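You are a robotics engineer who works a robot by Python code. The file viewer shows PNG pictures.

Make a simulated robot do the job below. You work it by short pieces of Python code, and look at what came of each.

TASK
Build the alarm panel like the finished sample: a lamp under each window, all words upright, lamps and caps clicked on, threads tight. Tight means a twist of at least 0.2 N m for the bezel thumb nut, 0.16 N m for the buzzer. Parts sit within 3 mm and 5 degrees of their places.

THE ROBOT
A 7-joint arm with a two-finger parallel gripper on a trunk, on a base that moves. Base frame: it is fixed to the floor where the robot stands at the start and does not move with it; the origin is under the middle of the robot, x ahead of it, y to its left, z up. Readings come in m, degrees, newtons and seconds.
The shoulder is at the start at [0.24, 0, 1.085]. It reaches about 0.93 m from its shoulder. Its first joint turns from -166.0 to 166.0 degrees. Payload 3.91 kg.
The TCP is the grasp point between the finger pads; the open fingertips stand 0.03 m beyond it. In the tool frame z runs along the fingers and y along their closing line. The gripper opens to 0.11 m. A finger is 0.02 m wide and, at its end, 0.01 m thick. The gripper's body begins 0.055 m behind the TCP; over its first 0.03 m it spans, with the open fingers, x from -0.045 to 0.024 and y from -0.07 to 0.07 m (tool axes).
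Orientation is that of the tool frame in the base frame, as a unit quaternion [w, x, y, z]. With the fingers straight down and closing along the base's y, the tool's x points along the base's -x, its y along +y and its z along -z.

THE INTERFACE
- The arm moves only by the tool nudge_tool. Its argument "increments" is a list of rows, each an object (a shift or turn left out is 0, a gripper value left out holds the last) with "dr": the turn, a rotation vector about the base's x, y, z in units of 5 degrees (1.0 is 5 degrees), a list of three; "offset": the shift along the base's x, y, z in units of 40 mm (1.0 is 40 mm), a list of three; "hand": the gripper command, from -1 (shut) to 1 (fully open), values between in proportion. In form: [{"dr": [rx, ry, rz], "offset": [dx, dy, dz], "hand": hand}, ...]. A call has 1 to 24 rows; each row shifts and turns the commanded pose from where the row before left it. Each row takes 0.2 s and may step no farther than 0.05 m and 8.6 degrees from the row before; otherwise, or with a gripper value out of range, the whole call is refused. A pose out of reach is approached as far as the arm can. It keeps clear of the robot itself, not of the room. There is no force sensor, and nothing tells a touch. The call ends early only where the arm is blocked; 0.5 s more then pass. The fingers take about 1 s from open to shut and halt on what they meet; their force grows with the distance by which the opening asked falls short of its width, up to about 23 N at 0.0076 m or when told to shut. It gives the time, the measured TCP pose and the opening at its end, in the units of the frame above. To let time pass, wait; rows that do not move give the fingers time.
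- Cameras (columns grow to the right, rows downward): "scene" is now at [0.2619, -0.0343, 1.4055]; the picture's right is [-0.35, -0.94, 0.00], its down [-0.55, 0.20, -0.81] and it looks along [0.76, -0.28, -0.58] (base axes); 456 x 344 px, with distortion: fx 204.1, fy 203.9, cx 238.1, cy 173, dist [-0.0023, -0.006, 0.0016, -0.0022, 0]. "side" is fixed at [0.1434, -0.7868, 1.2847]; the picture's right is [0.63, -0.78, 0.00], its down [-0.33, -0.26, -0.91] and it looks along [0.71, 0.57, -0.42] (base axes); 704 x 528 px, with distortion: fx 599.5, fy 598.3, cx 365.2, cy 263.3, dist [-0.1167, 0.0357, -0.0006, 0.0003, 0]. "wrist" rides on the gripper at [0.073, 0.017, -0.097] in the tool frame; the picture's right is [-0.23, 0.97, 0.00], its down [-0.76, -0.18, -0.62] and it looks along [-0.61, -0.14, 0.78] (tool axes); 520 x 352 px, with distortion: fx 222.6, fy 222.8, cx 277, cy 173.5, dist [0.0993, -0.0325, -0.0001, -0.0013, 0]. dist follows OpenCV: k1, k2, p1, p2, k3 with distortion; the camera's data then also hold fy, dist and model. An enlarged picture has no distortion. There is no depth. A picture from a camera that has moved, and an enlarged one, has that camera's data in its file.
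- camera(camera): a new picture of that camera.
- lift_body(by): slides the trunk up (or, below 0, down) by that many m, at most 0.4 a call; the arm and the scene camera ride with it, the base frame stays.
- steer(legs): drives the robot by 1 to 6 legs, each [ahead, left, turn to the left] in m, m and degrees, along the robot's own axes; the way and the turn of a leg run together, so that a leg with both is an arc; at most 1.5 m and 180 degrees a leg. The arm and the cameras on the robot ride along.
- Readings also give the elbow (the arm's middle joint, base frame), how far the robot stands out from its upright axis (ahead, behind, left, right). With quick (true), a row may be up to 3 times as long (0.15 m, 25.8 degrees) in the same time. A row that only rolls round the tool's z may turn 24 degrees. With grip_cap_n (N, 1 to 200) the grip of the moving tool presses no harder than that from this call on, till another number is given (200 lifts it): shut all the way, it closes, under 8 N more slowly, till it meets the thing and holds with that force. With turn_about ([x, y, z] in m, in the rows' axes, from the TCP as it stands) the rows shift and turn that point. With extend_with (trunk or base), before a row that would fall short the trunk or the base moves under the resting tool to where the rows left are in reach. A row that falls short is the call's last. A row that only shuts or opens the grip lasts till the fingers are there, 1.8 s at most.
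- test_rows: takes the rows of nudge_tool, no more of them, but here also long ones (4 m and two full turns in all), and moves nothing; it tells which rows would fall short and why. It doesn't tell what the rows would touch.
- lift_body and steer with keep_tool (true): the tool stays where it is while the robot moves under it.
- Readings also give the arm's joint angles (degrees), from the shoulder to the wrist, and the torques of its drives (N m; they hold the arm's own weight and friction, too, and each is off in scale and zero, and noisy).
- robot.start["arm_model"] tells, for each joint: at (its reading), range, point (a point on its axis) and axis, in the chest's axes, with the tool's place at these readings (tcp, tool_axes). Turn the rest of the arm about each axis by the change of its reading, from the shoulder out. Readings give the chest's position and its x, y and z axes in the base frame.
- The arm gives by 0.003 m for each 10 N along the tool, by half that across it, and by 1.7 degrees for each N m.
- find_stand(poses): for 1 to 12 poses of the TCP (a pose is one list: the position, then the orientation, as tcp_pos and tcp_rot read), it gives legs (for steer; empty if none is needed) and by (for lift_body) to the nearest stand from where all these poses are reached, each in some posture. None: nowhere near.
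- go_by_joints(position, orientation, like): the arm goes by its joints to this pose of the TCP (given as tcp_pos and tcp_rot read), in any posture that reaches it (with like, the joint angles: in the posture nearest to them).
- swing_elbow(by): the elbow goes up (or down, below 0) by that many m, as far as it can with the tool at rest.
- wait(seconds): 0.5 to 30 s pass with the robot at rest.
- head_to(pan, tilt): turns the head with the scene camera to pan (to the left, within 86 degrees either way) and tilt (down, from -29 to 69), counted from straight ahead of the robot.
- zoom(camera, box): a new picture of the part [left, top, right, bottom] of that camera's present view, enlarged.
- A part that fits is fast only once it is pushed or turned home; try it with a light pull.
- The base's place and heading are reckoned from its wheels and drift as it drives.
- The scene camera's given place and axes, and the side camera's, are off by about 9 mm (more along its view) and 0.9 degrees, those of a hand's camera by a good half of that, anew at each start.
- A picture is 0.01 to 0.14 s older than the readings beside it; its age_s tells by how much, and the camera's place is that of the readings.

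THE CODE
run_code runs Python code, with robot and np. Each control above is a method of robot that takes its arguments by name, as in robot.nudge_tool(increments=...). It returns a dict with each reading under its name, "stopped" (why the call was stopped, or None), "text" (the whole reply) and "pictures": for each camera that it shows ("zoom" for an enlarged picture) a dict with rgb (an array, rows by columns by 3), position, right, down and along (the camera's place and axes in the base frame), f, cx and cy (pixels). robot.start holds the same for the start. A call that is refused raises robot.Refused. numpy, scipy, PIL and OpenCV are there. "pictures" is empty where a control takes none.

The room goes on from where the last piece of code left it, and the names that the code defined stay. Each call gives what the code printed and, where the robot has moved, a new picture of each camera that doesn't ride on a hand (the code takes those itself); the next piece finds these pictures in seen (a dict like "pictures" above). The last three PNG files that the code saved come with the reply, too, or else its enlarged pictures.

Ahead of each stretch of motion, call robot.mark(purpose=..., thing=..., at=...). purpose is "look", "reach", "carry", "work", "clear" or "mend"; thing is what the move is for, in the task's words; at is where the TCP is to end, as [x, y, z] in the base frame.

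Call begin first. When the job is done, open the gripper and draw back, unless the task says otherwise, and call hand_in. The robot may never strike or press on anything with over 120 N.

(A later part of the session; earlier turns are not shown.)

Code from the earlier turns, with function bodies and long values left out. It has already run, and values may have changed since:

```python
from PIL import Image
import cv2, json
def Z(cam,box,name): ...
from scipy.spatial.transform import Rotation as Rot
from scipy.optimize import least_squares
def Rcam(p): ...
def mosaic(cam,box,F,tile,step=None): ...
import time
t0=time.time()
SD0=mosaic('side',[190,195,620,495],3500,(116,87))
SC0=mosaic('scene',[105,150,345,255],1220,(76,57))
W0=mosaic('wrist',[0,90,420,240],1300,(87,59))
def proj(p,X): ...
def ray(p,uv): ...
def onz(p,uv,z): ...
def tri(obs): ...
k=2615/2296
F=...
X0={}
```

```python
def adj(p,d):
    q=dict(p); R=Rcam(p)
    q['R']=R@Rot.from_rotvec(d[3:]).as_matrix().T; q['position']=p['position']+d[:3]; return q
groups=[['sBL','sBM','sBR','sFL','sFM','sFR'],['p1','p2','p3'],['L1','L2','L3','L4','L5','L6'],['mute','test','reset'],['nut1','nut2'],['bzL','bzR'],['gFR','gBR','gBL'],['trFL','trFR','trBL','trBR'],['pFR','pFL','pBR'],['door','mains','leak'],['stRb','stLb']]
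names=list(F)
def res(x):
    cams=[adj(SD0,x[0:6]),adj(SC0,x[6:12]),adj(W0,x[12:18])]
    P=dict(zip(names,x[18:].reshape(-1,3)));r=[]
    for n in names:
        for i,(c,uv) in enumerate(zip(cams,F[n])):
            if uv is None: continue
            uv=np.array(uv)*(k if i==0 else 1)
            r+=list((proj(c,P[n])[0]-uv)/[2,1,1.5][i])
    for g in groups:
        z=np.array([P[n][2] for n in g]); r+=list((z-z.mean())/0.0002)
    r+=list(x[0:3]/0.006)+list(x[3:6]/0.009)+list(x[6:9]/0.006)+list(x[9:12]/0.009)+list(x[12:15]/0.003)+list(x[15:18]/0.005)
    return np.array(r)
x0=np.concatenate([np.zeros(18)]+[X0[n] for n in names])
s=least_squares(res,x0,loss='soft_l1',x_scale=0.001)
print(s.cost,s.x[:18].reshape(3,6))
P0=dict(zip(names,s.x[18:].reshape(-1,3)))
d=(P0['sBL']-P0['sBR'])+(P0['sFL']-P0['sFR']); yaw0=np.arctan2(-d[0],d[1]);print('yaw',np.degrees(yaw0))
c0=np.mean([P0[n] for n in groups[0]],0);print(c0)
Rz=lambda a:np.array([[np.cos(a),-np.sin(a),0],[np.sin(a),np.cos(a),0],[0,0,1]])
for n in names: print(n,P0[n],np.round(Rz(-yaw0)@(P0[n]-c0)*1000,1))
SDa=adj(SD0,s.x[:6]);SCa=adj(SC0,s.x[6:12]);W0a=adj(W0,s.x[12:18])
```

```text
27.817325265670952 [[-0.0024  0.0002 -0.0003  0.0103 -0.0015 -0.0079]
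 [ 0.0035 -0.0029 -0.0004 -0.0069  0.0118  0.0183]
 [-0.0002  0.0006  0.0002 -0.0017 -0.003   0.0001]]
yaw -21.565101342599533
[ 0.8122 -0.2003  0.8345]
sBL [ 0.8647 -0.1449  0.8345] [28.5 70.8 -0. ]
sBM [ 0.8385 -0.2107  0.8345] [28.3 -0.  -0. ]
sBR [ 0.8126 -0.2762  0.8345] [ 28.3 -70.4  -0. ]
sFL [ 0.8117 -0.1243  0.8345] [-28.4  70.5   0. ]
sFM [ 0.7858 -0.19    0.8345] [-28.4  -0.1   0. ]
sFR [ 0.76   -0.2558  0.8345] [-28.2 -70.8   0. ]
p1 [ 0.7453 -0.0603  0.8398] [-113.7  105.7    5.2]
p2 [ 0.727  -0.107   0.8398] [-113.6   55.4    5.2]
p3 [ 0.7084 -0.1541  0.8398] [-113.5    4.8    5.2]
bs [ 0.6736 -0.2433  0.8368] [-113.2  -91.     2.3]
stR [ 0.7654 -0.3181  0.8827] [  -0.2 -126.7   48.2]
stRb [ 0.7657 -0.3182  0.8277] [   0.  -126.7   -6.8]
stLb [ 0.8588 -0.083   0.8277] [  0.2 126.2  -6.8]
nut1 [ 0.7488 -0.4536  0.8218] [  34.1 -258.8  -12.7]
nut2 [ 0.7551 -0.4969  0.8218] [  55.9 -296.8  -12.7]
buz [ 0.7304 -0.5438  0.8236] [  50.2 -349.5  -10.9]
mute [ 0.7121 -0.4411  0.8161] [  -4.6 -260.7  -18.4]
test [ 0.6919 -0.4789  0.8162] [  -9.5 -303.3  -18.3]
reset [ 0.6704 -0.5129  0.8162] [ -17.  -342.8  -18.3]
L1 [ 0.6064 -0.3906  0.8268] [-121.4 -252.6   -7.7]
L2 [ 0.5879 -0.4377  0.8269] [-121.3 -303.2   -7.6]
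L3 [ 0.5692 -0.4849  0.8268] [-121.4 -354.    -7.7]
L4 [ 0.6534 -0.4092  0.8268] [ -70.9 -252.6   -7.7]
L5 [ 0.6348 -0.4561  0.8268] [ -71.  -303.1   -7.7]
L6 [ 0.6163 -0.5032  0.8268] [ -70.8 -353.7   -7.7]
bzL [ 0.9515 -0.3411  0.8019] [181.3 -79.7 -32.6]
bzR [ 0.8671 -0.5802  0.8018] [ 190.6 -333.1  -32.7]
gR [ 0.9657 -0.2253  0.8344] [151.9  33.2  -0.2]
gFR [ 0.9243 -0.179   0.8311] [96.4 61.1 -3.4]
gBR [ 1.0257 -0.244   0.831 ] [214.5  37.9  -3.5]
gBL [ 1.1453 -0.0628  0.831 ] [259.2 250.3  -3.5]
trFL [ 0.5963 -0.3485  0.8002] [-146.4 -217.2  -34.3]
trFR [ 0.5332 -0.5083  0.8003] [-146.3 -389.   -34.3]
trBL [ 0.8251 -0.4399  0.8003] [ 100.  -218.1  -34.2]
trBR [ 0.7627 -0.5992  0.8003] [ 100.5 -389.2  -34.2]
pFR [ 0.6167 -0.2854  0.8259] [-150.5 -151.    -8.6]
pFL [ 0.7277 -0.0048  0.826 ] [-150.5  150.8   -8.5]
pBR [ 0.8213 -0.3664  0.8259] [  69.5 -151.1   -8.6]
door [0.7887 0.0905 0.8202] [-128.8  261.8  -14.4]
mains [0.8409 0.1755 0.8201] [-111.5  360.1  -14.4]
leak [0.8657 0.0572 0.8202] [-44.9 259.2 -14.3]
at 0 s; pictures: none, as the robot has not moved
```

```python
def B(X): return np.round(Rz(-yaw0)@(X-c0)*1000,1)
def sd(uv,z): return onz(SDa,np.array(uv)*k,z)
zg=P0['gFR'][2]
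G={'FR':(971,370),'BR':(1283,325),'BL':(1075,131),'FL':(803,164),
'c_FR_1':(994,350),'c_FR_2':(1090,336),'c_FR_3':(1045,285),'c_FR_4':(952,298),
'c_BR_1':(1142,329),'c_BR_2':(1234,315),'c_BR_3':(1184,267),'c_BR_4':(1094,279),
'c_FM_1':(932,278),'c_FM_2':(1023,266),'c_FM_3':(983,219),'c_FM_4':(895,231),
'c_FL_1':(877,213),'c_FL_2':(964,203),'c_FL_3':(928,161),'c_FL_4':(844,171)}
Gp={n:sd(v,zg) for n,v in G.items()}
gc=(Gp['FR']+Gp['BR']+Gp['BL']+Gp['FL'])/4; d=Gp['BL']-Gp['BR']+Gp['FL']-Gp['FR']; gy=np.arctan2(-d[0],d[1]);print(gc,np.degrees(gy))
for n in Gp: print(n,np.round(Rz(-gy)@(Gp[n]-gc)*1000,1))
print('boss',np.round(Rz(-gy)@(P0['gR']-gc)*1000,1), np.round(Rz(-gy)@(sd((927,127),P0['gR'][2])-gc)*1000,1))
def height(p,Xtop,uv):
    d=ray(p,uv); o=p['position']; t=np.dot(Xtop[:2]-o[:2],d[:2])/np.dot(d[:2],d[:2]); return o[2]+t*d[2]
print('grid bottom',height(SDa,Gp['BR'],np.array((1281,408))*k),height(SDa,Gp['FL'],np.array((805,244))*k))
zb=P0['bzL'][2]
Bz={'FL':(1224,578),'BL':(1521,482),'BR':(2215,869),'FR':(1889,1020),'o1':(1656,824),'o2':(1764,779),'o3':(1918,875),'o4':(1809,922),'o5':(1798,766),'o6':(1900,726),'o7':(2057,815),'o8':(1953,859),'o9':(1341,619),'o10':(1443,584),'o11':(1477,573),'o12':(1573,540)}
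Bp={n:sd(v,zb) for n,v in Bz.items()}
bc=(P0['bzL']+P0['bzR'])/2; d=P0['bzL']-P0['bzR']; by=np.arctan2(-d[0],d[1]);print(bc,np.degrees(by))
for n in Bp: print(n,np.round(Rz(-by)@(Bp[n]-bc)*1000,1))
print('bezel bottom',height(SDa,Bp['FR'],np.array((1888,1037))*k))
for n,a,b in [('tabF_R',(1603,762),(1076,234)),('tabF_L',(1463,674),(997,234)),('tabB_R',(1901,647),(1049,139)),('tabB_L',(1757,570),(977,139))]:
    X,e=tri([(SDa,np.array(a)*k),(SCa,b)]);print(n,np.round(Rz(-by)@(X-bc)*1000,1),e)
def crop(p,box,s=1,name=None):
    im=Image.fromarray(p['rgb']).crop(box); im=im.resize((int(im.width*s),int(im.height*s)),Image.BICUBIC)
    if name: im.save(name)
    return im
crop(SD0,(50,120,830,500),2,'c1.png');crop(SD0,(1350,950,2030,1420),2,'c2.png');crop(SD0,(350,400,1250,880),1.7,'c3.png')
```

```text
[ 1.0349 -0.1206  0.8311] -33.53554577174634
FR [ -60.3 -109.2    0. ]
BR [  60.3 -108.8    0. ]
BL [ 60.4 109.1  -0. ]
FL [-60.4 108.9   0. ]
c_FR_1 [-47.  -95.5   0. ]
c_FR_2 [ -9.9 -95.1   0. ]
c_FR_3 [ -9.2 -45.2  -0. ]
c_FR_4 [-46.3 -45.6   0. ]
c_BR_1 [ 10.3 -95.4  -0. ]
c_BR_2 [ 47.  -94.5   0. ]
c_BR_3 [ 47.1 -45.9   0. ]
c_BR_4 [ 10.4 -45.7   0. ]
c_FM_1 [-47.4 -24.8   0. ]
c_FM_2 [-10.8 -24.9   0. ]
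c_FM_3 [-9.6 26.   0. ]
c_FM_4 [-46.5  25.3   0. ]
c_FL_1 [-47.5  46.    0. ]
c_FL_2 [-11.2  45.    0. ]
c_FL_3 [-10.1  95.2   0. ]
c_FL_4 [-46.6  95.5  -0. ]
boss [   0.2 -125.5    3.3] [ -0.5 126.1   3.3]
grid bottom 0.7975598605400657 0.7951606478486003
[ 0.9093 -0.4607  0.8018] -19.457879453550547
FL [-64.6 141.5   0. ]
BL [ 64.6 141.5   0. ]
BR [  63.7 -142.6    0. ]
FR [ -65.  -141.8    0. ]
o1 [-50.1 -42.4   0. ]
o2 [ -6.8 -42.    0. ]
o3 [  -7.6 -100.3    0. ]
o4 [-49.7 -99.9   0. ]
o5 [  6.8 -42.3   0. ]
o6 [ 49.3 -42.8   0. ]
o7 [  49.2 -100.8    0. ]
o8 [   6.7 -100.1    0. ]
o9 [-49.8  99.2   0. ]
o10 [-7.1 99.4  0. ]
o11 [ 7.3 99.2  0. ]
o12 [49.8 99.4  0. ]
bezel bottom 0.7966339680951583
tabF_R [-59.5 -29.3  17.6] [np.float64(0.000735967546624836), np.float64(0.0007359675466249248)]
tabF_L [-60.5  29.4  17.9] [np.float64(0.0006642495189252), np.float64(0.000664249518925333)]
tabB_R [ 61.5 -29.6  17.3] [np.float64(0.00020807962280788457), np.float64(0.00020807962280795596)]
tabB_L [61.5 29.4 16.9] [np.float64(3.4720724818594135e-05), np.float64(3.4720724818759916e-05)]
at 0 s; pictures: c1.png, c2.png, c3.png
```

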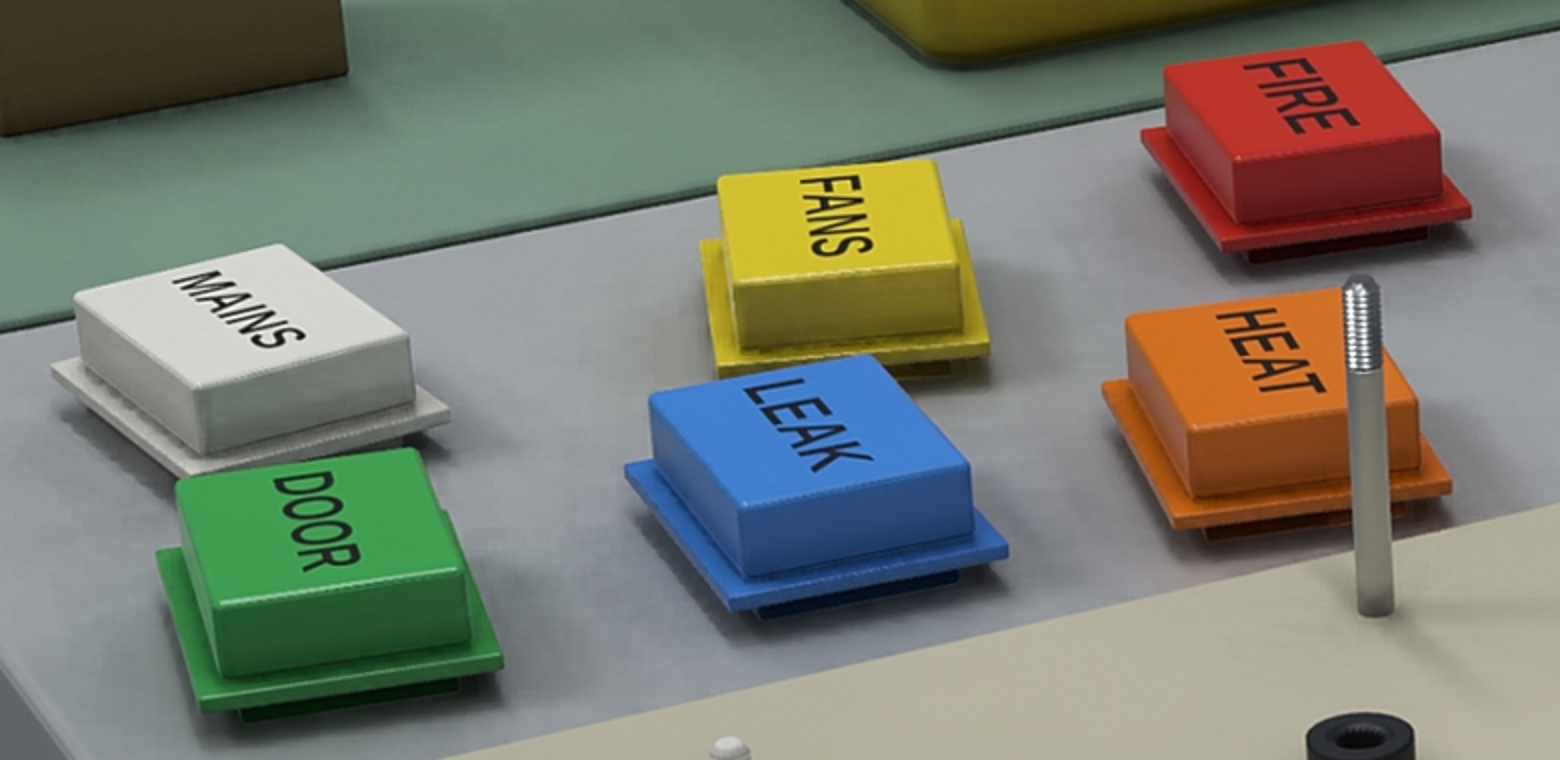

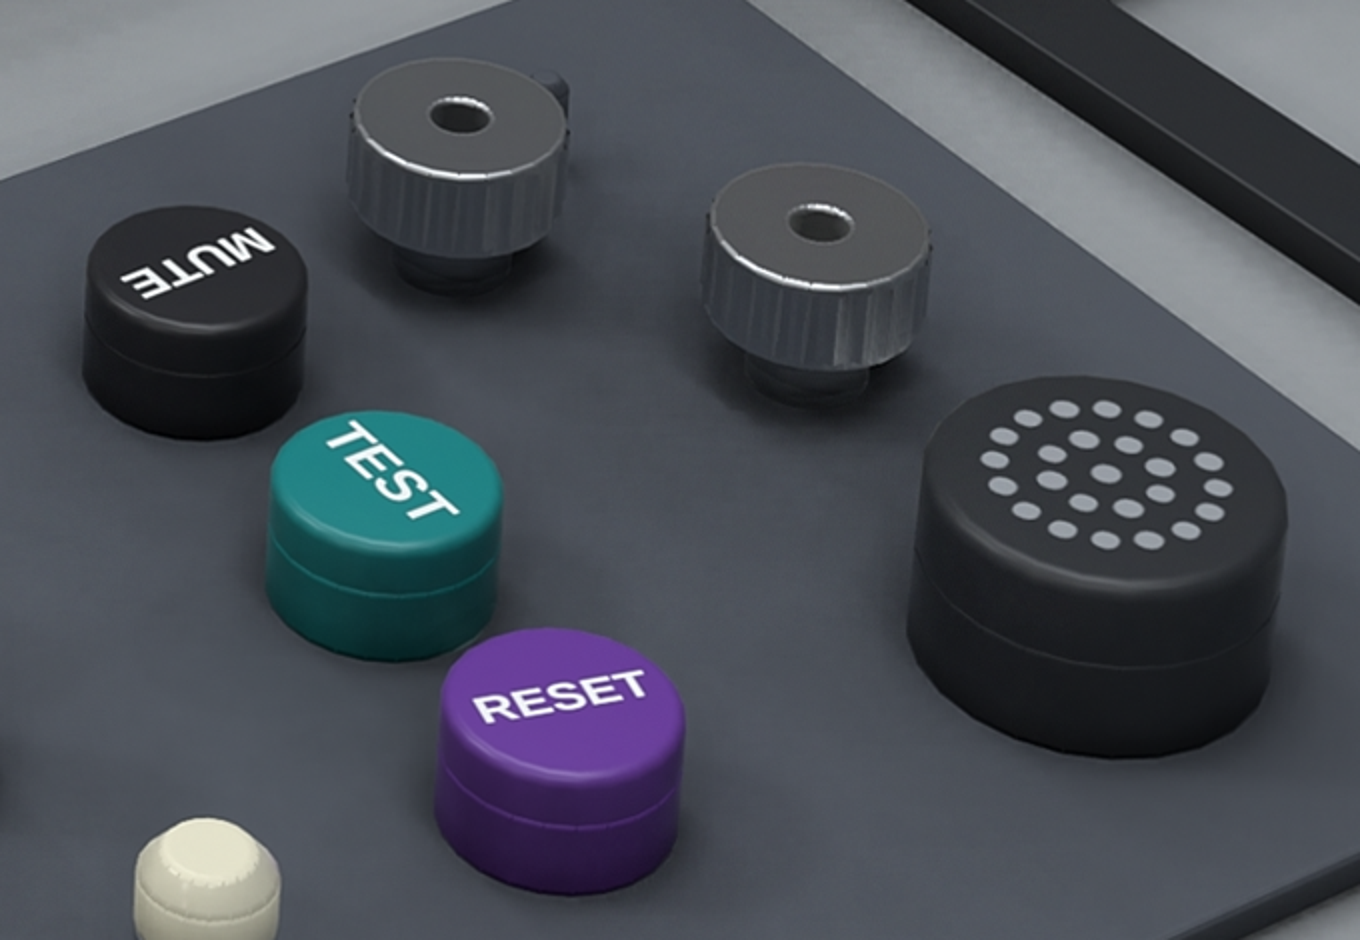

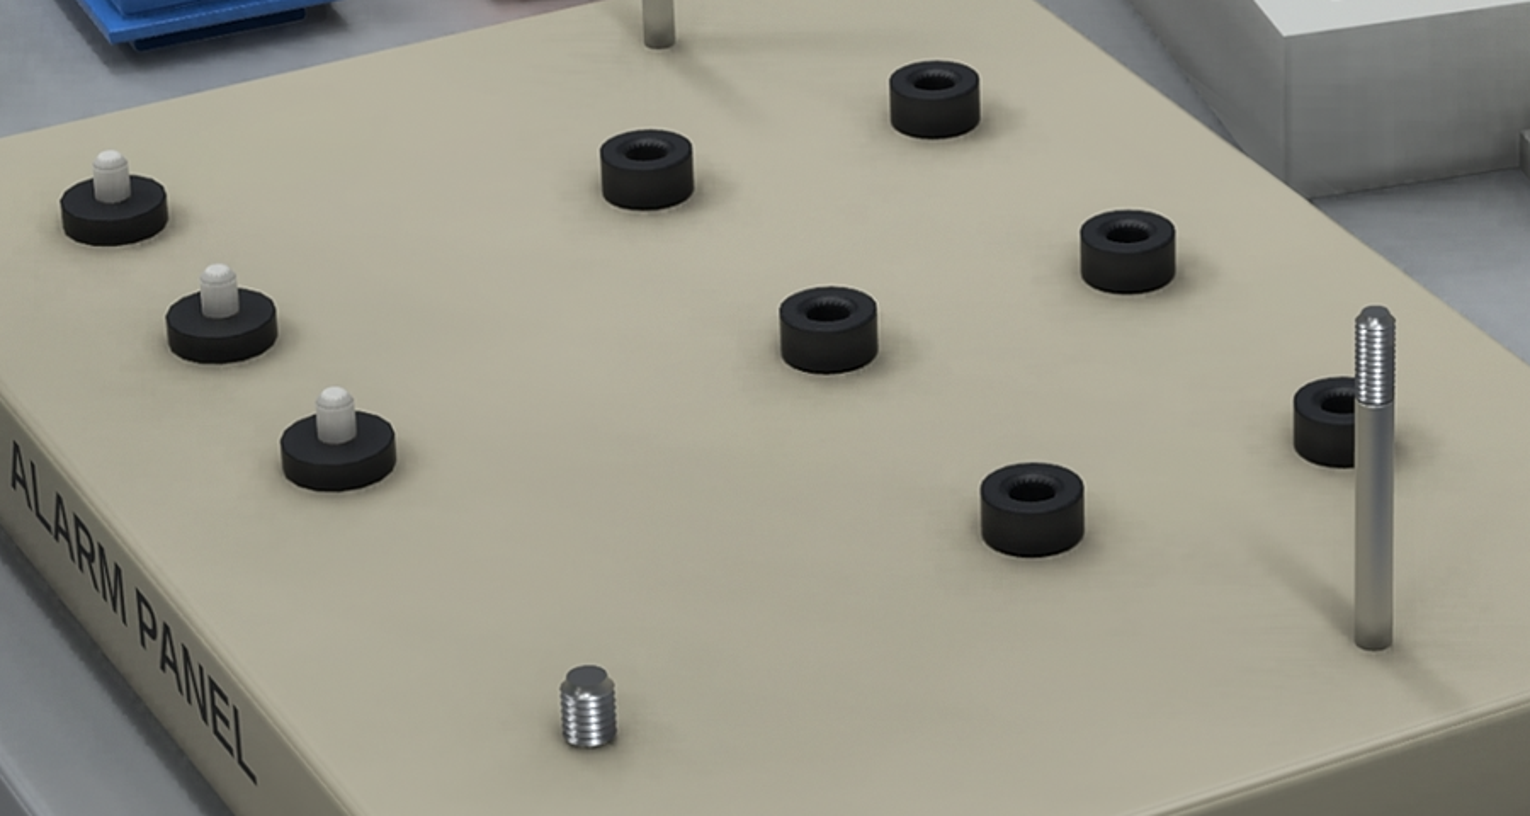

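```python
R0=np.diag([-1.,1,-1])
def Rt(psi): return Rz(np.radians(psi))@R0
def quat(R):
    q=Rot.from_matrix(R).as_quat(); return [q[3],q[0],q[1],q[2]]
def q2R(q): return Rot.from_quat([q[1],q[2],q[3],q[0]]).as_matrix()
def Wd(u,v,z): 
    X=c0+Rz(yaw0)@np.array([u,v,0])/1000; X[2]=z; return X
ps=[(Wd(-121,-354,0.845),-21.6),(Wd(50,-350,0.84),200),(Wd(50,-350,0.84),-21),(np.array([1.035,-0.1206,0.85]),56),(np.array([1.035,-0.1206,0.93]),56),(Wd(126,-207,0.84),70),(Wd(126,-207,0.95),70),(Wd(-111,360,0.84),-10),(Wd(70,370,0.84),-30),(Wd(-113,5,0.86),-21),(Wd(0,126,0.91),200),(Wd(0,-126,0.91),-60)]
r=robot.find_stand(poses=[list(map(float,p))+list(map(float,quat(Rt(a)))) for p,a in ps]);print(r['text'])
AM=robot.start['arm_model']
ax=np.array(AM['axis']);ax/=np.linalg.norm(ax,axis=1)[:,None];pt=np.array(AM['point']);at=np.array(AM['at']);rng=np.array(AM['range'])
def fk(q):
    R=np.eye(3);t=np.zeros(3);pts=[]
    for i in range(7):
        pts.append(R@pt[i]+t)
        Ri=Rot.from_rotvec(ax[i]*np.radians(q[i]-at[i])).as_matrix()
        t=R@(pt[i]-Ri@pt[i])+t;R=R@Ri
    return R@np.array(AM['tcp'])+t,R@np.array(AM['tool_axes']).T,np.array(pts)
print(fk(at)); print(np.linalg.norm(pt[3]-pt[1]),np.linalg.norm(pt[5]-pt[3]))
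print(fk([0,90,0,2,0,0,0])[2], fk([0,90,0,2,0,0,0])[0])
```

```text
legs: [[0.225, 0.0, 0.0]]
by: 0.0
(array([ 0.4156, -0.0031,  0.0034]), array([[-1.    , -0.0006,  0.0002],
       [-0.0006,  1.    , -0.0004],
       [-0.0002, -0.0004, -1.    ]]), array([[ 0.1   ,  0.    ,  0.1   ],
       [ 0.1   ,  0.    ,  0.    ],
       [ 0.1444,  0.0964,  0.0199],
       [ 0.2737,  0.3058,  0.0846],
       [ 0.3376,  0.2173,  0.1355],
       [ 0.4156, -0.003 ,  0.2084],
       [ 0.4156, -0.0031,  0.1384]]))
0.3617215641899167 0.3616897703834047
[[ 0.1     0.      0.1   ]
 [ 0.1     0.      0.    ]
 [ 0.208  -0.      0.0001]
 [ 0.46   -0.0001  0.0353]
 [ 0.5763 -0.      0.0041]
 [ 0.821  -0.      0.0126]
 [ 0.8909 -0.      0.015 ]] [1.0258 0.     0.0197]
at 0 s; pictures: scene, side
```

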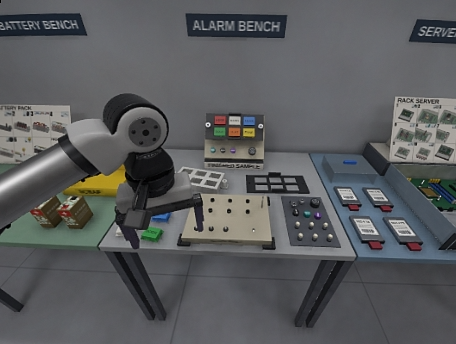

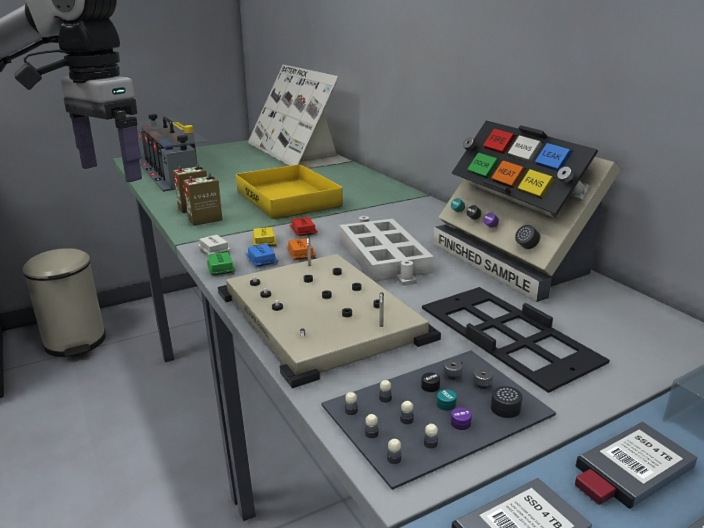

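```python
robot.mark(purpose='reach',thing='lamps and panel parts on the alarm bench',at=[0.756,-0.002,1.089])
r=robot.steer(legs=[[0.2,0,0]]);print(r['text']);LAST=r
```

```text
clock: 2.0
tcp_pos: [0.7571, -0.0052, 1.09]
tcp_rot: [0.0, 0.001, 1.0, 0.0]
grip_width: 0.1099
joint angles: [-65.3, 100.6, 57.8, 128.2, 60.6, 107.3, 109.5]
joint torques: [1.38, 11.52, -6.56, -2.84, 0.08, 0.0, 0.04]
elbow: [0.6164, 0.3047, 1.1689]
trunk travel left (down, up): [-0.6, 0.082]
robot x, y, heading: [0.1985, -0.0031, -0.1]
stands out: [0.602, 0.34, 0.372, 0.34]
chest position: [0.3408, -0.0001, 1.085]
chest axes: [[1.0, -0.0039, 0.0003], [0.0039, 1.0, 0.0], [-0.0003, 0.0, 1.0]]
head pan, tilt: [-20.4, 35.6]
at 2 s; pictures: scene, side
```

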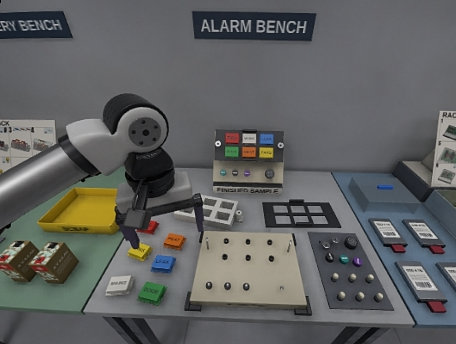

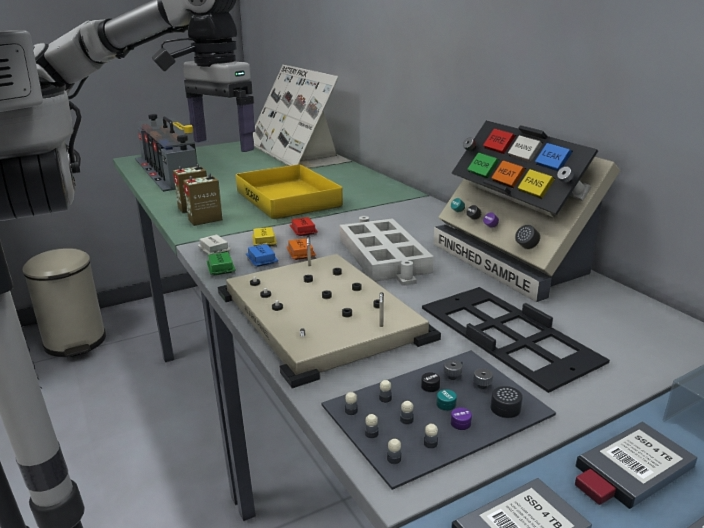

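```python
SC1=mosaic('scene',[98,188,402,322],1220,(76,57))
W1=mosaic('wrist',[0,0,520,235],1000,(115,78))
W1['tcp']=np.array(r['tcp_pos']);W1['quat']=np.array(r['tcp_rot'])
Image.fromarray(SC1['rgb']).save('SC1.png');Image.fromarray(W1['rgb']).save('W1.png')
for m in (SC1,W1): print(m['rgb'].shape,{a:b for a,b in m.items() if a!='rgb'})
```

```text
(818, 1833, 3) {'position': array([ 0.4632, -0.0354,  1.4056]), 'right': array([-0.3529, -0.9357, -0.0001]), 'down': array([-0.5445,  0.2055, -0.8132]), 'along': array([ 0.7609, -0.2869, -0.5819]), 'f': 1220, 'cx': 837.2764493940387, 'cy': -85.14223922808186, 'n': 15}
(1026, 2199, 3) {'position': array([0.6853, 0.0135, 1.1848]), 'right': array([0.2315, 0.9728, 0.0007]), 'down': array([ 0.7605, -0.1814,  0.6236]), 'along': array([ 0.6067, -0.1438, -0.7818]), 'f': 1000, 'cx': 1158.2392562375487, 'cy': 752.3781789943699, 'n': 24, 'tcp': array([ 0.7571, -0.0052,  1.09  ]), 'quat': array([0.   , 0.001, 1.   , 0.   ])}
at 2 s; pictures: SC1.png
```

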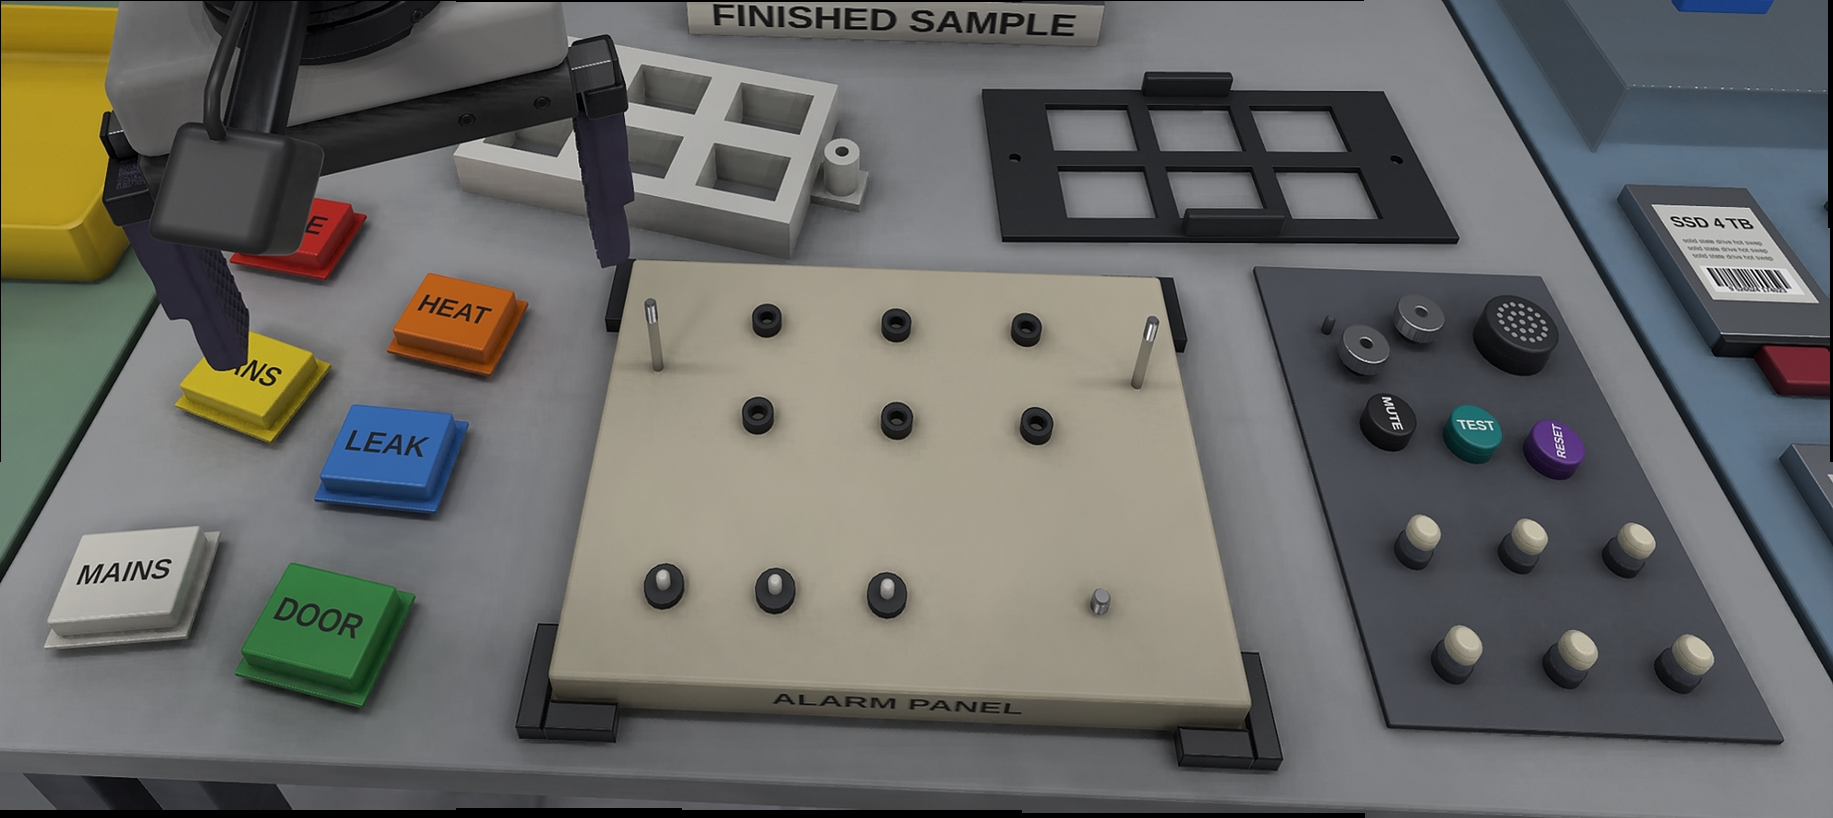

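View /workdir/runs/start0/W1.png

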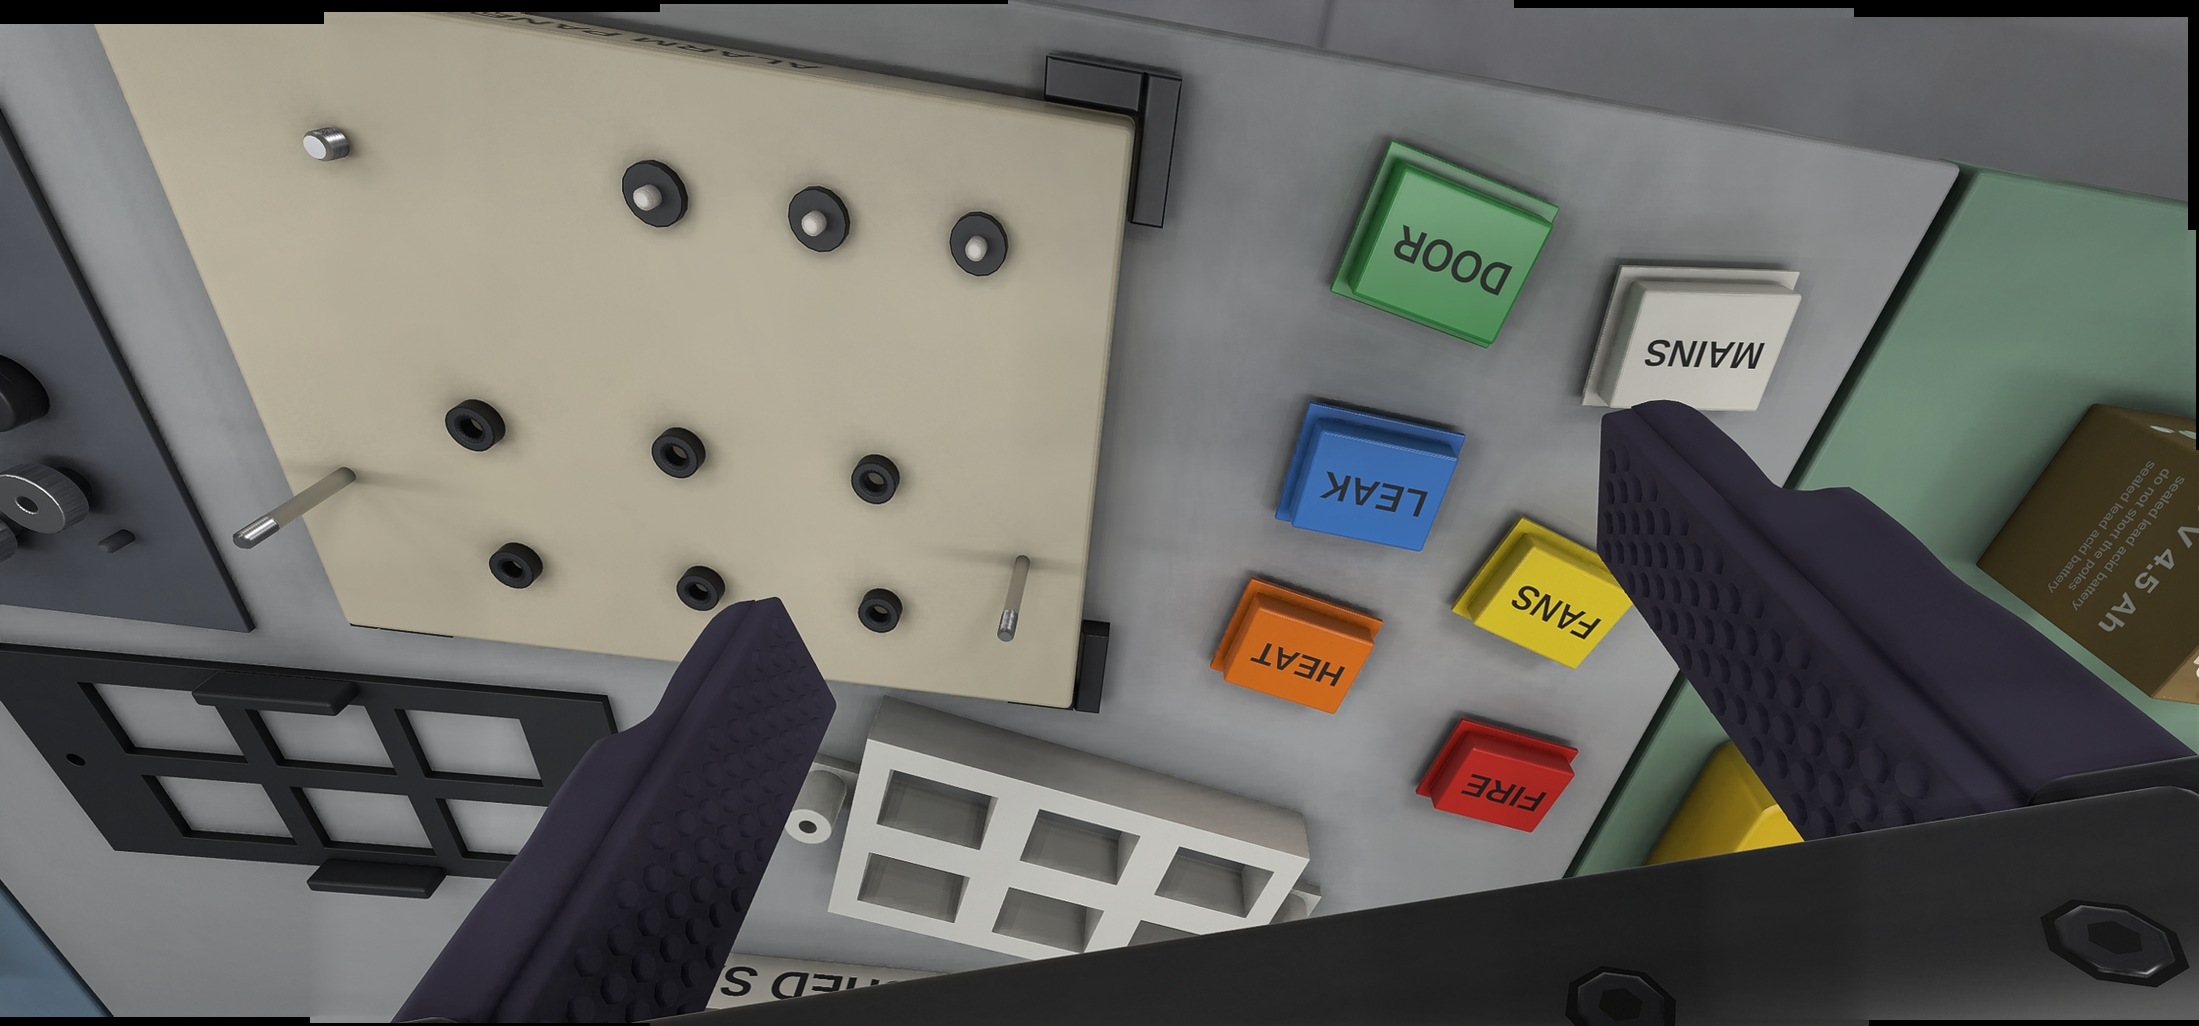

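```python
src=r'''
import numpy as np, cv2
from scipy.spatial.transform import Rotation as Rot
from scipy.ndimage import map_coordinates, gaussian_filter
from PIL import Image
NC=48
_a=np.arange(NC)*2*np.pi/NC
def circ(r,z,x=0,y=0): return np.stack([x+r*np.cos(_a),y+r*np.sin(_a),np.full(NC,float(z))],1)
def rev(prof,x=0,y=0): return np.concatenate([circ(r,z,x,y) for r,z in prof])
def rect(a,b,z,x=0,y=0): return np.array([[x-a,y-b,z],[x+a,y-b,z],[x+a,y+b,z],[x-a,y+b,z]],float)
def box(a,b,z0,z1,x=0,y=0): return np.concatenate([rect(a,b,z0,x,y),rect(a,b,z1,x,y)])
def rbox(a,b,z0,z1,e,x=0,y=0):
    o=[]
    for t in (0,30,60,90):
        s,c=np.sin(np.radians(t)),np.cos(np.radians(t))
        for zz in (z1-e+e*s, z0):
            for (sx,sy),a0 in zip(((1,1),(-1,1),(-1,-1),(1,-1)),(0,90,180,270)):
                for p in (0,30,60,90):
                    o.append([x+sx*(a-e)+e*c*np.cos(np.radians(a0+p)),y+sy*(b-e)+e*c*np.sin(np.radians(a0+p)),zz])
    return np.array(o)
def rtop(r,z0,z1,e): return [(r,z0)]+[(r-e+e*np.cos(t),z1-e+e*np.sin(t)) for t in np.radians([0,30,60,90])]
def Rzd(a):
    a=np.radians(a);return np.array([[np.cos(a),-np.sin(a),0],[np.sin(a),np.cos(a),0],[0,0,1]])
class Rec(dict):
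    def __init__(s,d): s.d=d; s.used=set()
    def __getitem__(s,k): s.used.add(k); return s.d[k]
def place(P,n,parts):
    R=Rot.from_rotvec(np.radians([P[n+'.a'],P[n+'.b'],0])).as_matrix()@Rzd(P[n+'.yaw']); t=np.array([P[n+'.u'],P[n+'.v'],P[n+'.w']])
    return [(ty,X@R.T+t) for ty,X in parts]
def setpose(P,n,u,v,w,yaw=0,a=0,b=0):
    for k,x in zip(('u','v','w','yaw','a','b'),(u,v,w,yaw,a,b)): P[n+'.'+k]=float(x)
class View:
    def __init__(s,p,R,C,name='',blur=0.8):
        s.rgb=p['rgb'];s.f=p['f'];s.cx=p['cx'];s.cy=p['cy'];s.R=R.copy();s.C=np.array(C,float);s.name=name
        s.img=gaussian_filter(s.rgb.astype(np.float32),(blur,blur,0));s.mask=np.ones(s.rgb.shape[:2],np.uint8);s.wt=1.;s.skip=set()
        s.mask[s.rgb.max(2)==0]=0; s.mask=cv2.morphologyEx(s.mask,cv2.MORPH_CLOSE,np.ones((5,5),np.uint8)); s.mask=cv2.erode(s.mask,np.ones((9,9),np.uint8))
    def proj(s,X):
        c=(np.atleast_2d(X)-s.C)@s.R.T; z=np.maximum(c[:,2],1e-3)
        return np.stack([s.cx+s.f*c[:,0]/z,s.cy+s.f*c[:,1]/z],1)
    def ray(s,uv):
        d=s.R.T@np.array([(uv[0]-s.cx)/s.f,(uv[1]-s.cy)/s.f,1.]);return d/np.linalg.norm(d)
    def onw(s,uv,w):
        d=s.ray(uv);return s.C+d*(w-s.C[2])/d[2]
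    def block(s,poly): cv2.fillPoly(s.mask,[np.array(poly,np.int32)],0)
def inside(H,pts,m):
    e=np.roll(H,-1,0)-H;L=np.linalg.norm(e,axis=1);ok=L>1e-6;e=e[ok]/L[ok,None];Hh=H[ok]
    n=np.stack([e[:,1],-e[:,0]],1); c=H.mean(0)
    n*=np.where(((Hh-c)*n).sum(1)<0,-1,1)[:,None]
    return ((pts@n.T-(Hh*n).sum(1)).max(1))<m
def along(uv,idx,step):
    a=np.array(idx);b=np.roll(a,-1);e=uv[b]-uv[a];L=np.linalg.norm(e,axis=1);cs=np.concatenate([[0],np.cumsum(L)])
    n=int(min(max(cs[-1]/step,12),300));s=(np.arange(n)+.5)*cs[-1]/n;k=np.clip(np.searchsorted(cs,s,side='right')-1,0,len(a)-1);t=(s-cs[k])/np.maximum(L[k],1e-9)
    keep=(L[k]<14)|((t*L[k]>3)&((1-t)*L[k]>3))
    d=e[k]/np.maximum(L[k],1e-9)[:,None]
    return a[k][keep],b[k][keep],t[keep],np.stack([d[:,1],-d[:,0]],1)[keep]
def samples(V,geo,step=4):
    H,W=V.mask.shape; hs=[];items=[]
    for n,parts in geo.items():
        off=0
        for pi,(ty,X) in enumerate(parts):
            c=(X-V.C)@V.R.T
            if c[:,2].min()>8:
                uv=V.proj(X)
                if uv[:,0].max()>0 and uv[:,0].min()<W and uv[:,1].max()>0 and uv[:,1].min()<H:
                    if ty in('hull','occ','flat'):
                        idx=cv2.convexHull(uv.astype(np.float32),returnPoints=False)[:,0]
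                        if ty!='flat': hs.append((n,pi,uv[idx],X))
                        if ty!='occ': items.append((n,pi,off,X,uv,idx,None,ty))
                    elif ty in('poly','free'): items.append((n,pi,off,X,uv,np.arange(len(X)),None,ty))
                    elif ty=='hole':
                        m=len(X)//2;items.append((n,pi,off,X,uv,np.arange(m),uv[m:],ty));items.append((n,pi,off,X,uv,np.arange(m,2*m),uv[:m],ty))
            off+=len(X)
    out=[]
    for n,pi,off,X,uv,idx,ins,ty in items:
        if n in V.skip: continue
        i,j,t,nn=along(uv,idx,step)
        if len(i)==0: continue
        Xs=X[i]*(1-t[:,None])+X[j]*t[:,None];p=V.proj(Xs)
        ok=(p[:,0]>6)&(p[:,0]<W-7)&(p[:,1]>6)&(p[:,1]<H-7)
        ok[ok]=V.mask[p[ok,1].astype(int),p[ok,0].astype(int)]>0
        if ins is not None: ok&=inside(ins,p,-0.5)
        if not ok.any(): continue
        lo,hi=p.min(0),p.max(0)
        for n2,pi2,Hh,X2 in hs:
            if (n2==n and (pi2==pi or ty=='free')) or (Hh.min(0)>hi+3).any() or (Hh.max(0)<lo-3).any(): continue
            o=inside(Hh,p,2.0)
            if not o.any(): continue
            if n2==n: front=np.full(len(p),pi2>pi) if ty in('poly','hole','flat') else np.full(len(p),True)
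            else:
                c2=X2.mean(0); front=(X2[:,2].max()>Xs[:,2]+0.5)&((np.linalg.norm(c2[:2]-V.C[:2])<np.linalg.norm(Xs[:,:2]-V.C[:2],axis=1)+6)|(X2[:,2].min()>Xs[:,2]-1))
            ok&=~(o&front)
        if ok.any(): out.append((n,i[ok]+off,j[ok]+off,t[ok],nn[ok],p[ok]))
    return out
def search(V,p,nn,rng):
    st=0.5 if rng<8 else 1.0
    s=np.arange(-rng-1,rng+1.01,st);tt=np.stack([-nn[:,1],nn[:,0]],1);prof=0
    for o in(-1,0,1):
        q=p[:,None,:]+s[None,:,None]*nn[:,None,:]+o*tt[:,None,:]
        prof=prof+cv2.remap(V.img,q[...,0].astype(np.float32),q[...,1].astype(np.float32),cv2.INTER_CUBIC,borderMode=cv2.BORDER_REPLICATE)/3
    g=np.linalg.norm(prof[:,2:]-prof[:,:-2],axis=2)/(2*st);s=s[1:-1]
    pk=np.zeros_like(g,bool);pk[:,1:-1]=(g[:,1:-1]>=g[:,:-2])&(g[:,1:-1]>g[:,2:])
    sc=g*pk*np.exp(-0.5*(s/(rng*0.8))**2);k=np.clip(sc.argmax(1),1,len(s)-2);r=np.arange(len(p))
    a,b,c=g[r,k-1],g[r,k],g[r,k+1];d=s[k]+st*np.clip(0.5*(a-c)/np.minimum(a-2*b+c,-1e-6),-1,1)
    w=np.clip((b*pk[r,k]-2.5)/10,0,1)
    return d,w
def fit(P,objs,views,free=(),fviews=(),rngs=(8,5,3,2,2),prior=None,step=4,verbose=True,vprior=None,group=None):
    free=list(free);fviews=list(fviews);P0=dict(P);N=len(free)+6*len(fviews);ix={k:i for i,k in enumerate(free)}
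    V0=[(V.R.copy(),V.C.copy()) for V in fviews]
    for rng in rngs:
        geo={};dep={}
        for n,g in objs.items():
            r=Rec(P);geo[n]=g(r,n);dep[n]=[k for k in r.used if k in ix]
        cat={n:np.concatenate([X for _,X in geo[n]]) for n in geo};D={}
        for n in geo:
            for k in dep[n]:
                Q=dict(P);Q[k]+=0.01;D[n,k]=(np.concatenate([X for _,X in objs[n](Q,n)])-cat[n])/0.01
        Js=[];ds=[];ws=[];tags=[]
        for V in views:
            for n,i,j,t,nn,p in samples(V,geo,step):
                if V not in fviews and not dep[n]: continue
                d,w=search(V,p,nn,rng);X=cat[n][i]*(1-t[:,None])+cat[n][j]*t[:,None]
                c=(X-V.C)@V.R.T;gc=V.f*np.stack([nn[:,0]/c[:,2],nn[:,1]/c[:,2],-(nn[:,0]*c[:,0]+nn[:,1]*c[:,1])/c[:,2]**2],1);gw=gc@V.R
                J=np.zeros((len(i),N))
                for k in dep[n]: J[:,ix[k]]=(gw*(D[n,k][i]*(1-t[:,None])+D[n,k][j]*t[:,None])).sum(1)
                if V in fviews:
                    o=len(free)+6*fviews.index(V);J[:,o:o+3]=-gw;J[:,o+3:o+6]=np.cross(c,gc)*np.pi/180
                Js.append(J);ds.append(d);ws.append(w*V.wt);tags+=[(V.name,n)]*len(i)
        J=np.concatenate(Js);d=np.concatenate(ds);w=np.concatenate(ws);x=np.zeros(N)
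        pw=np.full(N,1/20.**2);pr=np.zeros(N)
        for k in free:
            pr[ix[k]]=P0[k]-P[k]
            if prior and k in prior: pw[ix[k]]=1/prior[k]**2
        for m,V in enumerate(fviews):
            o=len(free)+6*m;pr[o:o+3]=V0[m][1]-V.C;pr[o+3:o+6]=np.degrees(Rot.from_matrix(V0[m][0]@V.R.T).as_rotvec())
            if vprior: pw[o:o+3]=1/vprior[0]**2;pw[o+3:o+6]=1/vprior[1]**2
        for it in range(6):
            e=d-J@x;sg=max(0.6,rng*0.5*0.7**it);ww=w/(1+(e/sg)**2)**(1 if it<3 else 1.5)*0.5
            A=(J*ww[:,None]).T@J+np.diag(pw);x=np.linalg.solve(A,J.T@(ww*d)+pw*pr)
        for k in free:P[k]+=x[ix[k]]
        for m,V in enumerate(fviews):
            o=len(free)+6*m;V.C=V.C+x[o:o+3];V.R=Rot.from_rotvec(np.radians(x[o+3:o+6])).as_matrix()@V.R
    e=d-J@x;sd=np.sqrt(np.diag(np.linalg.inv(A)))
    if verbose:
        tg=np.array([t[0] for t in tags])
        for V in views:
            m=(tg==V.name)&(w>0.3*V.wt)
            if m.any(): print(' ',V.name,'n',m.sum(),'med %.2f'%np.median(abs(e[m])),'in %.2f'%np.mean(abs(e[m])<1))
    return dict(zip(free,sd)),sd[len(free):].reshape(-1,6)
def draw(V,P,objs,name,boxx=None,s=1,step=3):
    geo={n:g(P,n) for n,g in objs.items()};im=Image.fromarray(V.rgb);x0=y0=0
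    if boxx is not None: boxx=[int(b) for b in boxx];im=im.crop(boxx);x0,y0=boxx[:2]
    im=np.array(im.resize((int(im.width*s),int(im.height*s)),Image.BICUBIC))
    for n,i,j,t,nn,p in samples(V,geo,step):
        for q in p: cv2.circle(im,(int(round(((q[0]-x0+.5)*s-.5)*8)),int(round(((q[1]-y0+.5)*s-.5)*8))),6,(255,0,255),-1,cv2.LINE_AA,3)
    if name: Image.fromarray(im).save(name)
    return im
'''
open('ef.py','w').write(src);exec(src)
P={}
P.update(dict(su=28,sv=70,sr=7.5,sh=8,swr=9,swh=5,pr=3,ph=13,str=2.8,sth=55,stv=125,bsr=4,bsh=10.5,hr=7.5,hh=8,lr=6.5,lh=26.5,ltr=4,le=3,cr=11,ch=16,nr=11,nh=21,nz=10,nhr=3,br=18,bh=23,tw=-26,T=-30,
 ga=60,gb=108,gh=34,gca=18,gcb=25,gbr=9,gbh=37.5,ghr=4,za=64,zb=140,zh=5,zoa=21,zob=29,zhr=3.8,zta=60,ztt=3.5,zth=23,wa=19,wb=27,wh=23,wfa=23,wfb=31,wf0=5,wf1=7.5,tra=122,trb=85))
SOCK={'sBL':(1,1),'sBM':(1,0),'sBR':(1,-1),'sFL':(-1,1),'sFM':(-1,0),'sFR':(-1,-1)}
def g_sock(P,n): a,b=SOCK[n]; return [('hull',rev([(P['sr'],0),(P['sr'],P['sh'])],a*P['su'],b*P['sv']))]
def g_sw(P,n): return [('flat',rev([(P['swr'],0),(P['swr'],P['swh'])],P[n+'.u'],P[n+'.v'])),('hull',rev([(P['pr'],P['swh']),(P['pr'],P['ph']-1.5),(P['pr']-1.2,P['ph'])],P[n+'.u'],P[n+'.v']))]
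def g_stud(P,n): return [('hull',rev([(P['str'],0),(P['str'],P['sth']-1.5),(P['str']-1,P['sth'])],0,P['stv']*(1 if n=='stL' else -1)))]
def g_bs(P,n): return [('hull',rev([(P['bsr'],0),(P['bsr'],P['bsh']-1.5),(P['bsr']-1,P['bsh'])],P[n+'.u'],P[n+'.v']))]
def g_hold(P,n): return [('hull',rev([(P['hr'],P['tw']),(P['hr'],P['tw']+P['hh'])],P[n+'.u'],P[n+'.v']))]
def bulb(P): return [(P['lr'],P['lh']-10),(P['lr'],P['lh']-P['le']-1.5),(P['lr']-0.5,P['lh']-P['le']+0.5),(P['ltr'],P['lh'])]
def g_lamp0(P,n):
    x,y,z=P[n+'.u'],P[n+'.v'],P['tw']
    return [('hull',rev([(P['hr'],z),(P['hr'],z+P['hh'])],x,y)),('hull',rev([(P['lr'],z+P['hh'])]+[(r,z+h) for r,h in bulb(P)],x,y))]
def g_cap(P,n): return place(P,n,[('hull',rev(rtop(P['cr'],0,P['ch'],1.5)))])
def g_buz(P,n): return place(P,n,[('hull',rev(rtop(P['br'],0,P['bh'],2.5)))])
def g_nut(P,n): return place(P,n,[('hull',rev(rtop(P['nr'],P['nz'],P['nh'],0.8))),('free',circ(P['nhr'],P['nh']))])
def g_tray(P,n): return [('flat',box(P['tra'],P['trb'],P['T'],P['tw'],P['tr.u'],P['tr.v']))]
def g_grid(P,n):
    ps=[('poly',rect(P['ga'],P['gb'],P['gh']))]+[('poly',rect(P['gca'],P['gcb'],P['gh'],a*P['su'],b*P['sv'])) for a,b in SOCK.values()]
    for sg in(1,-1): ps+=[('occ',rev([(P['gbr'],8),(P['gbr'],P['gbh'])],0,sg*P['stv'])),('free',circ(P['gbr'],P['gbh'],0,sg*P['stv'])),('free',circ(P['ghr'],P['gbh'],0,sg*P['stv']))]
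    return place(P,n,ps)
def g_bez(P,n):
    ps=[('flat',box(P['za'],P['zb'],0,P['zh']))]+[('hole',box(P['zoa'],P['zob'],0,P['zh'],a*P['su'],b*P['sv'])) for a,b in SOCK.values()]
    for sg in(1,-1): ps+=[('poly',circ(P['zhr'],P['zh'],0,sg*P['stv']))]
    for sg in(1,-1): ps+=[('hull',rbox(P['ztt'],30,P['zh'],P['zth'],1.5,sg*P['zta'],0))]
    return place(P,n,ps)
def g_win(P,n): return place(P,n,[('hull',box(P['wfa'],P['wfb'],P['wf0'],P['wf1'])),('hull',rbox(P['wa'],P['wb'],P['wf1'],P['wh'],1.2))])
S=0.99
def toP(X): return Rz(-yaw0)@(X-c0)*1000*S+np.array([0,0,8.2])
O={}
for n in SOCK:O[n]=g_sock
for n in('p1','p2','p3'): O[n]=g_sw;x=toP(P0[n]);P[n+'.u'],P[n+'.v']=x[:2]
O['stL']=O['stR']=g_stud;O['bs']=g_bs;P['bs.u'],P['bs.v']=toP(P0['bs'])[:2]
for i in range(1,7): n='L%d'%i;O[n]=g_lamp0;P[n+'.u'],P[n+'.v']=toP(P0[n])[:2]
for n in('mute','test','reset','nut1','nut2','buz'):
    O[n]={'n':g_nut,'b':g_buz}.get(n[0],g_cap);x=toP(P0[n]);setpose(P,n,x[0],x[1],-26)
O['tr']=g_tray;P['tr.u'],P['tr.v']=np.mean([toP(P0[n]) for n in groups[7]],0)[:2]
x=toP(gc);setpose(P,'grid',x[0],x[1],-30,np.degrees(gy-yaw0));O['grid']=g_grid
x=toP(bc);setpose(P,'bez',x[0],x[1],-30,np.degrees(by-yaw0));O['bez']=g_bez
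def mkV(p,name,**k): return View(p,(p['R'] if 'R' in p else Rcam(p))@Rz(yaw0),toP(p['position']),name,**k)
vSD=mkV(SDa,'SD0');vSC0=mkV(SCa,'SC0');vW0=mkV(W0a,'W0')
vSC1=mkV(adj(SC1,s.x[6:12]),'SC1');vW1=mkV(adj(W1,s.x[12:18]),'W1')
def pnp(V,pts):
    R,C=V.R.copy(),V.C.copy()
    def f(x):
        V.R=Rot.from_rotvec(x[3:]).as_matrix()@R;V.C=C+x[:3]*1000
        return np.concatenate([V.proj(np.array(X,float))[0]-uv for X,uv in pts]+[x*20])
    o=least_squares(f,np.zeros(6));e=f(o.x);print(V.name,o.x,np.abs(e).max())
pnp(vSC1,[(toP(P0[n]),uv) for n,uv in dict(sBL=(766,317),sFR=(1036,422),p1=(663,575),bs=(1101,595),L3=(1693,649),nut2=(1421,312),bzL=(1015,157),bzR=(1396,159),gR=(842,151),door=(319,619),mains=(124,572),stR=(1153,320)).items()])
pnp(vW1,[(toP(P0[n]),uv) for n,uv in dict(sBL=(880,613),sFR=(472,427),p1=(975,251),bs=(317,145),nut1=(28,505),bzR=(75,759),gR=(807,827),door=(1451,260),mains=(1704,354),stR=(241,541)).items()])
# windows from top-face corners (FL,FR) in the side/scene views
WC={'mains':[(83,533),(200,526),(171,613),(47,620)],'door':[(290,563),(400,588),(356,679),(241,651)],'leak':[(352,405),(455,412),(423,487),(320,479)],'heat':[(429,273),(516,290),(483,348),(391,330)]}
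for n,c in WC.items():
    X=np.array([vSC1.onw(uv,-7) for uv in c]);d=X[0]-X[1]+X[3]-X[2];setpose(P,n,*X.mean(0)[:2],-30,np.degrees(np.arctan2(-d[0],d[1])));O[n]=g_win
    print(n,X.mean(0),P[n+'.yaw'],np.linalg.norm(X[0]-X[1]),np.linalg.norm(X[1]-X[2]))
for n,c in {'fans':[(718,176),(934,159),(957,263),(735,280)],'fire':[(1164,63),(1362,41),(1438,136),(1238,159)]}.items():
    X=np.array([vSD.onw(np.array(uv)/2+[50,120],-7) for uv in c]);d=X[0]-X[3]+X[1]-X[2];setpose(P,n,*X.mean(0)[:2],-30,np.degrees(np.arctan2(-d[0],d[1])));O[n]=g_win
    print(n,X.mean(0),P[n+'.yaw'],np.linalg.norm(X[0]-X[1]),np.linalg.norm(X[1]-X[2]))
vSC0.block([(0,0),(425,0),(425,125),(505,130),(530,255),(590,255),(600,500),(545,505),(520,345),(290,405),(270,490),(215,500),(215,605),(165,605),(50,450),(55,280),(0,160)])
vSC1.block([(100,0),(575,0),(630,30),(640,275),(590,275),(565,135),(330,185),(295,260),(240,260),(255,375),(205,380),(100,220)])
vW0.block([(420,866),(520,815),(770,455),(840,425),(940,285),(1020,270),(1095,420),(925,810),(2324,595),(2324,866)]);vW0.block([(2070,20),(2324,0),(2324,590),(2070,230)])
vW1.block([(380,1026),(590,735),(640,710),(715,600),(785,590),(845,705),(715,1000),(1800,835),(1590,560),(1595,405),(1690,390),(2199,740),(2199,1026)])
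draw(vSC1,P,O,'d1.png');draw(vW1,P,O,'d2.png',s=0.85)
```

```text
SC1 [ 0.0015  0.0001  0.001   0.0011  0.0001 -0.0012] 1.5990781935212226
W1 [ 0.0026  0.0004  0.0003 -0.0018  0.0007  0.0005] 2.009738462400435
mains [-110.2665  356.1215   -7.    ] 5.528402937156646 53.9185272757579 39.56886484793528
door [-127.2321  258.1419   -7.    ] -9.59051482508282 55.40257344541224 38.95149236300593
leak [-43.886  256.1038  -7.    ] -2.101427839742162 54.39803154299808 40.42318820643153
heat [ 36.7735 245.2959  -7.    ] -10.000139366246444 53.45444753407072 38.83400920061619
fans [ -4.2075 345.214   -7.    ] -17.33510276650477 39.31549132754423 53.08388929466274
fire [ 93.5612 358.2634  -7.    ] -9.82889784439182 38.591580305314054 55.09414509874202
at 2 s; pictures: d1.png, d2.png
```

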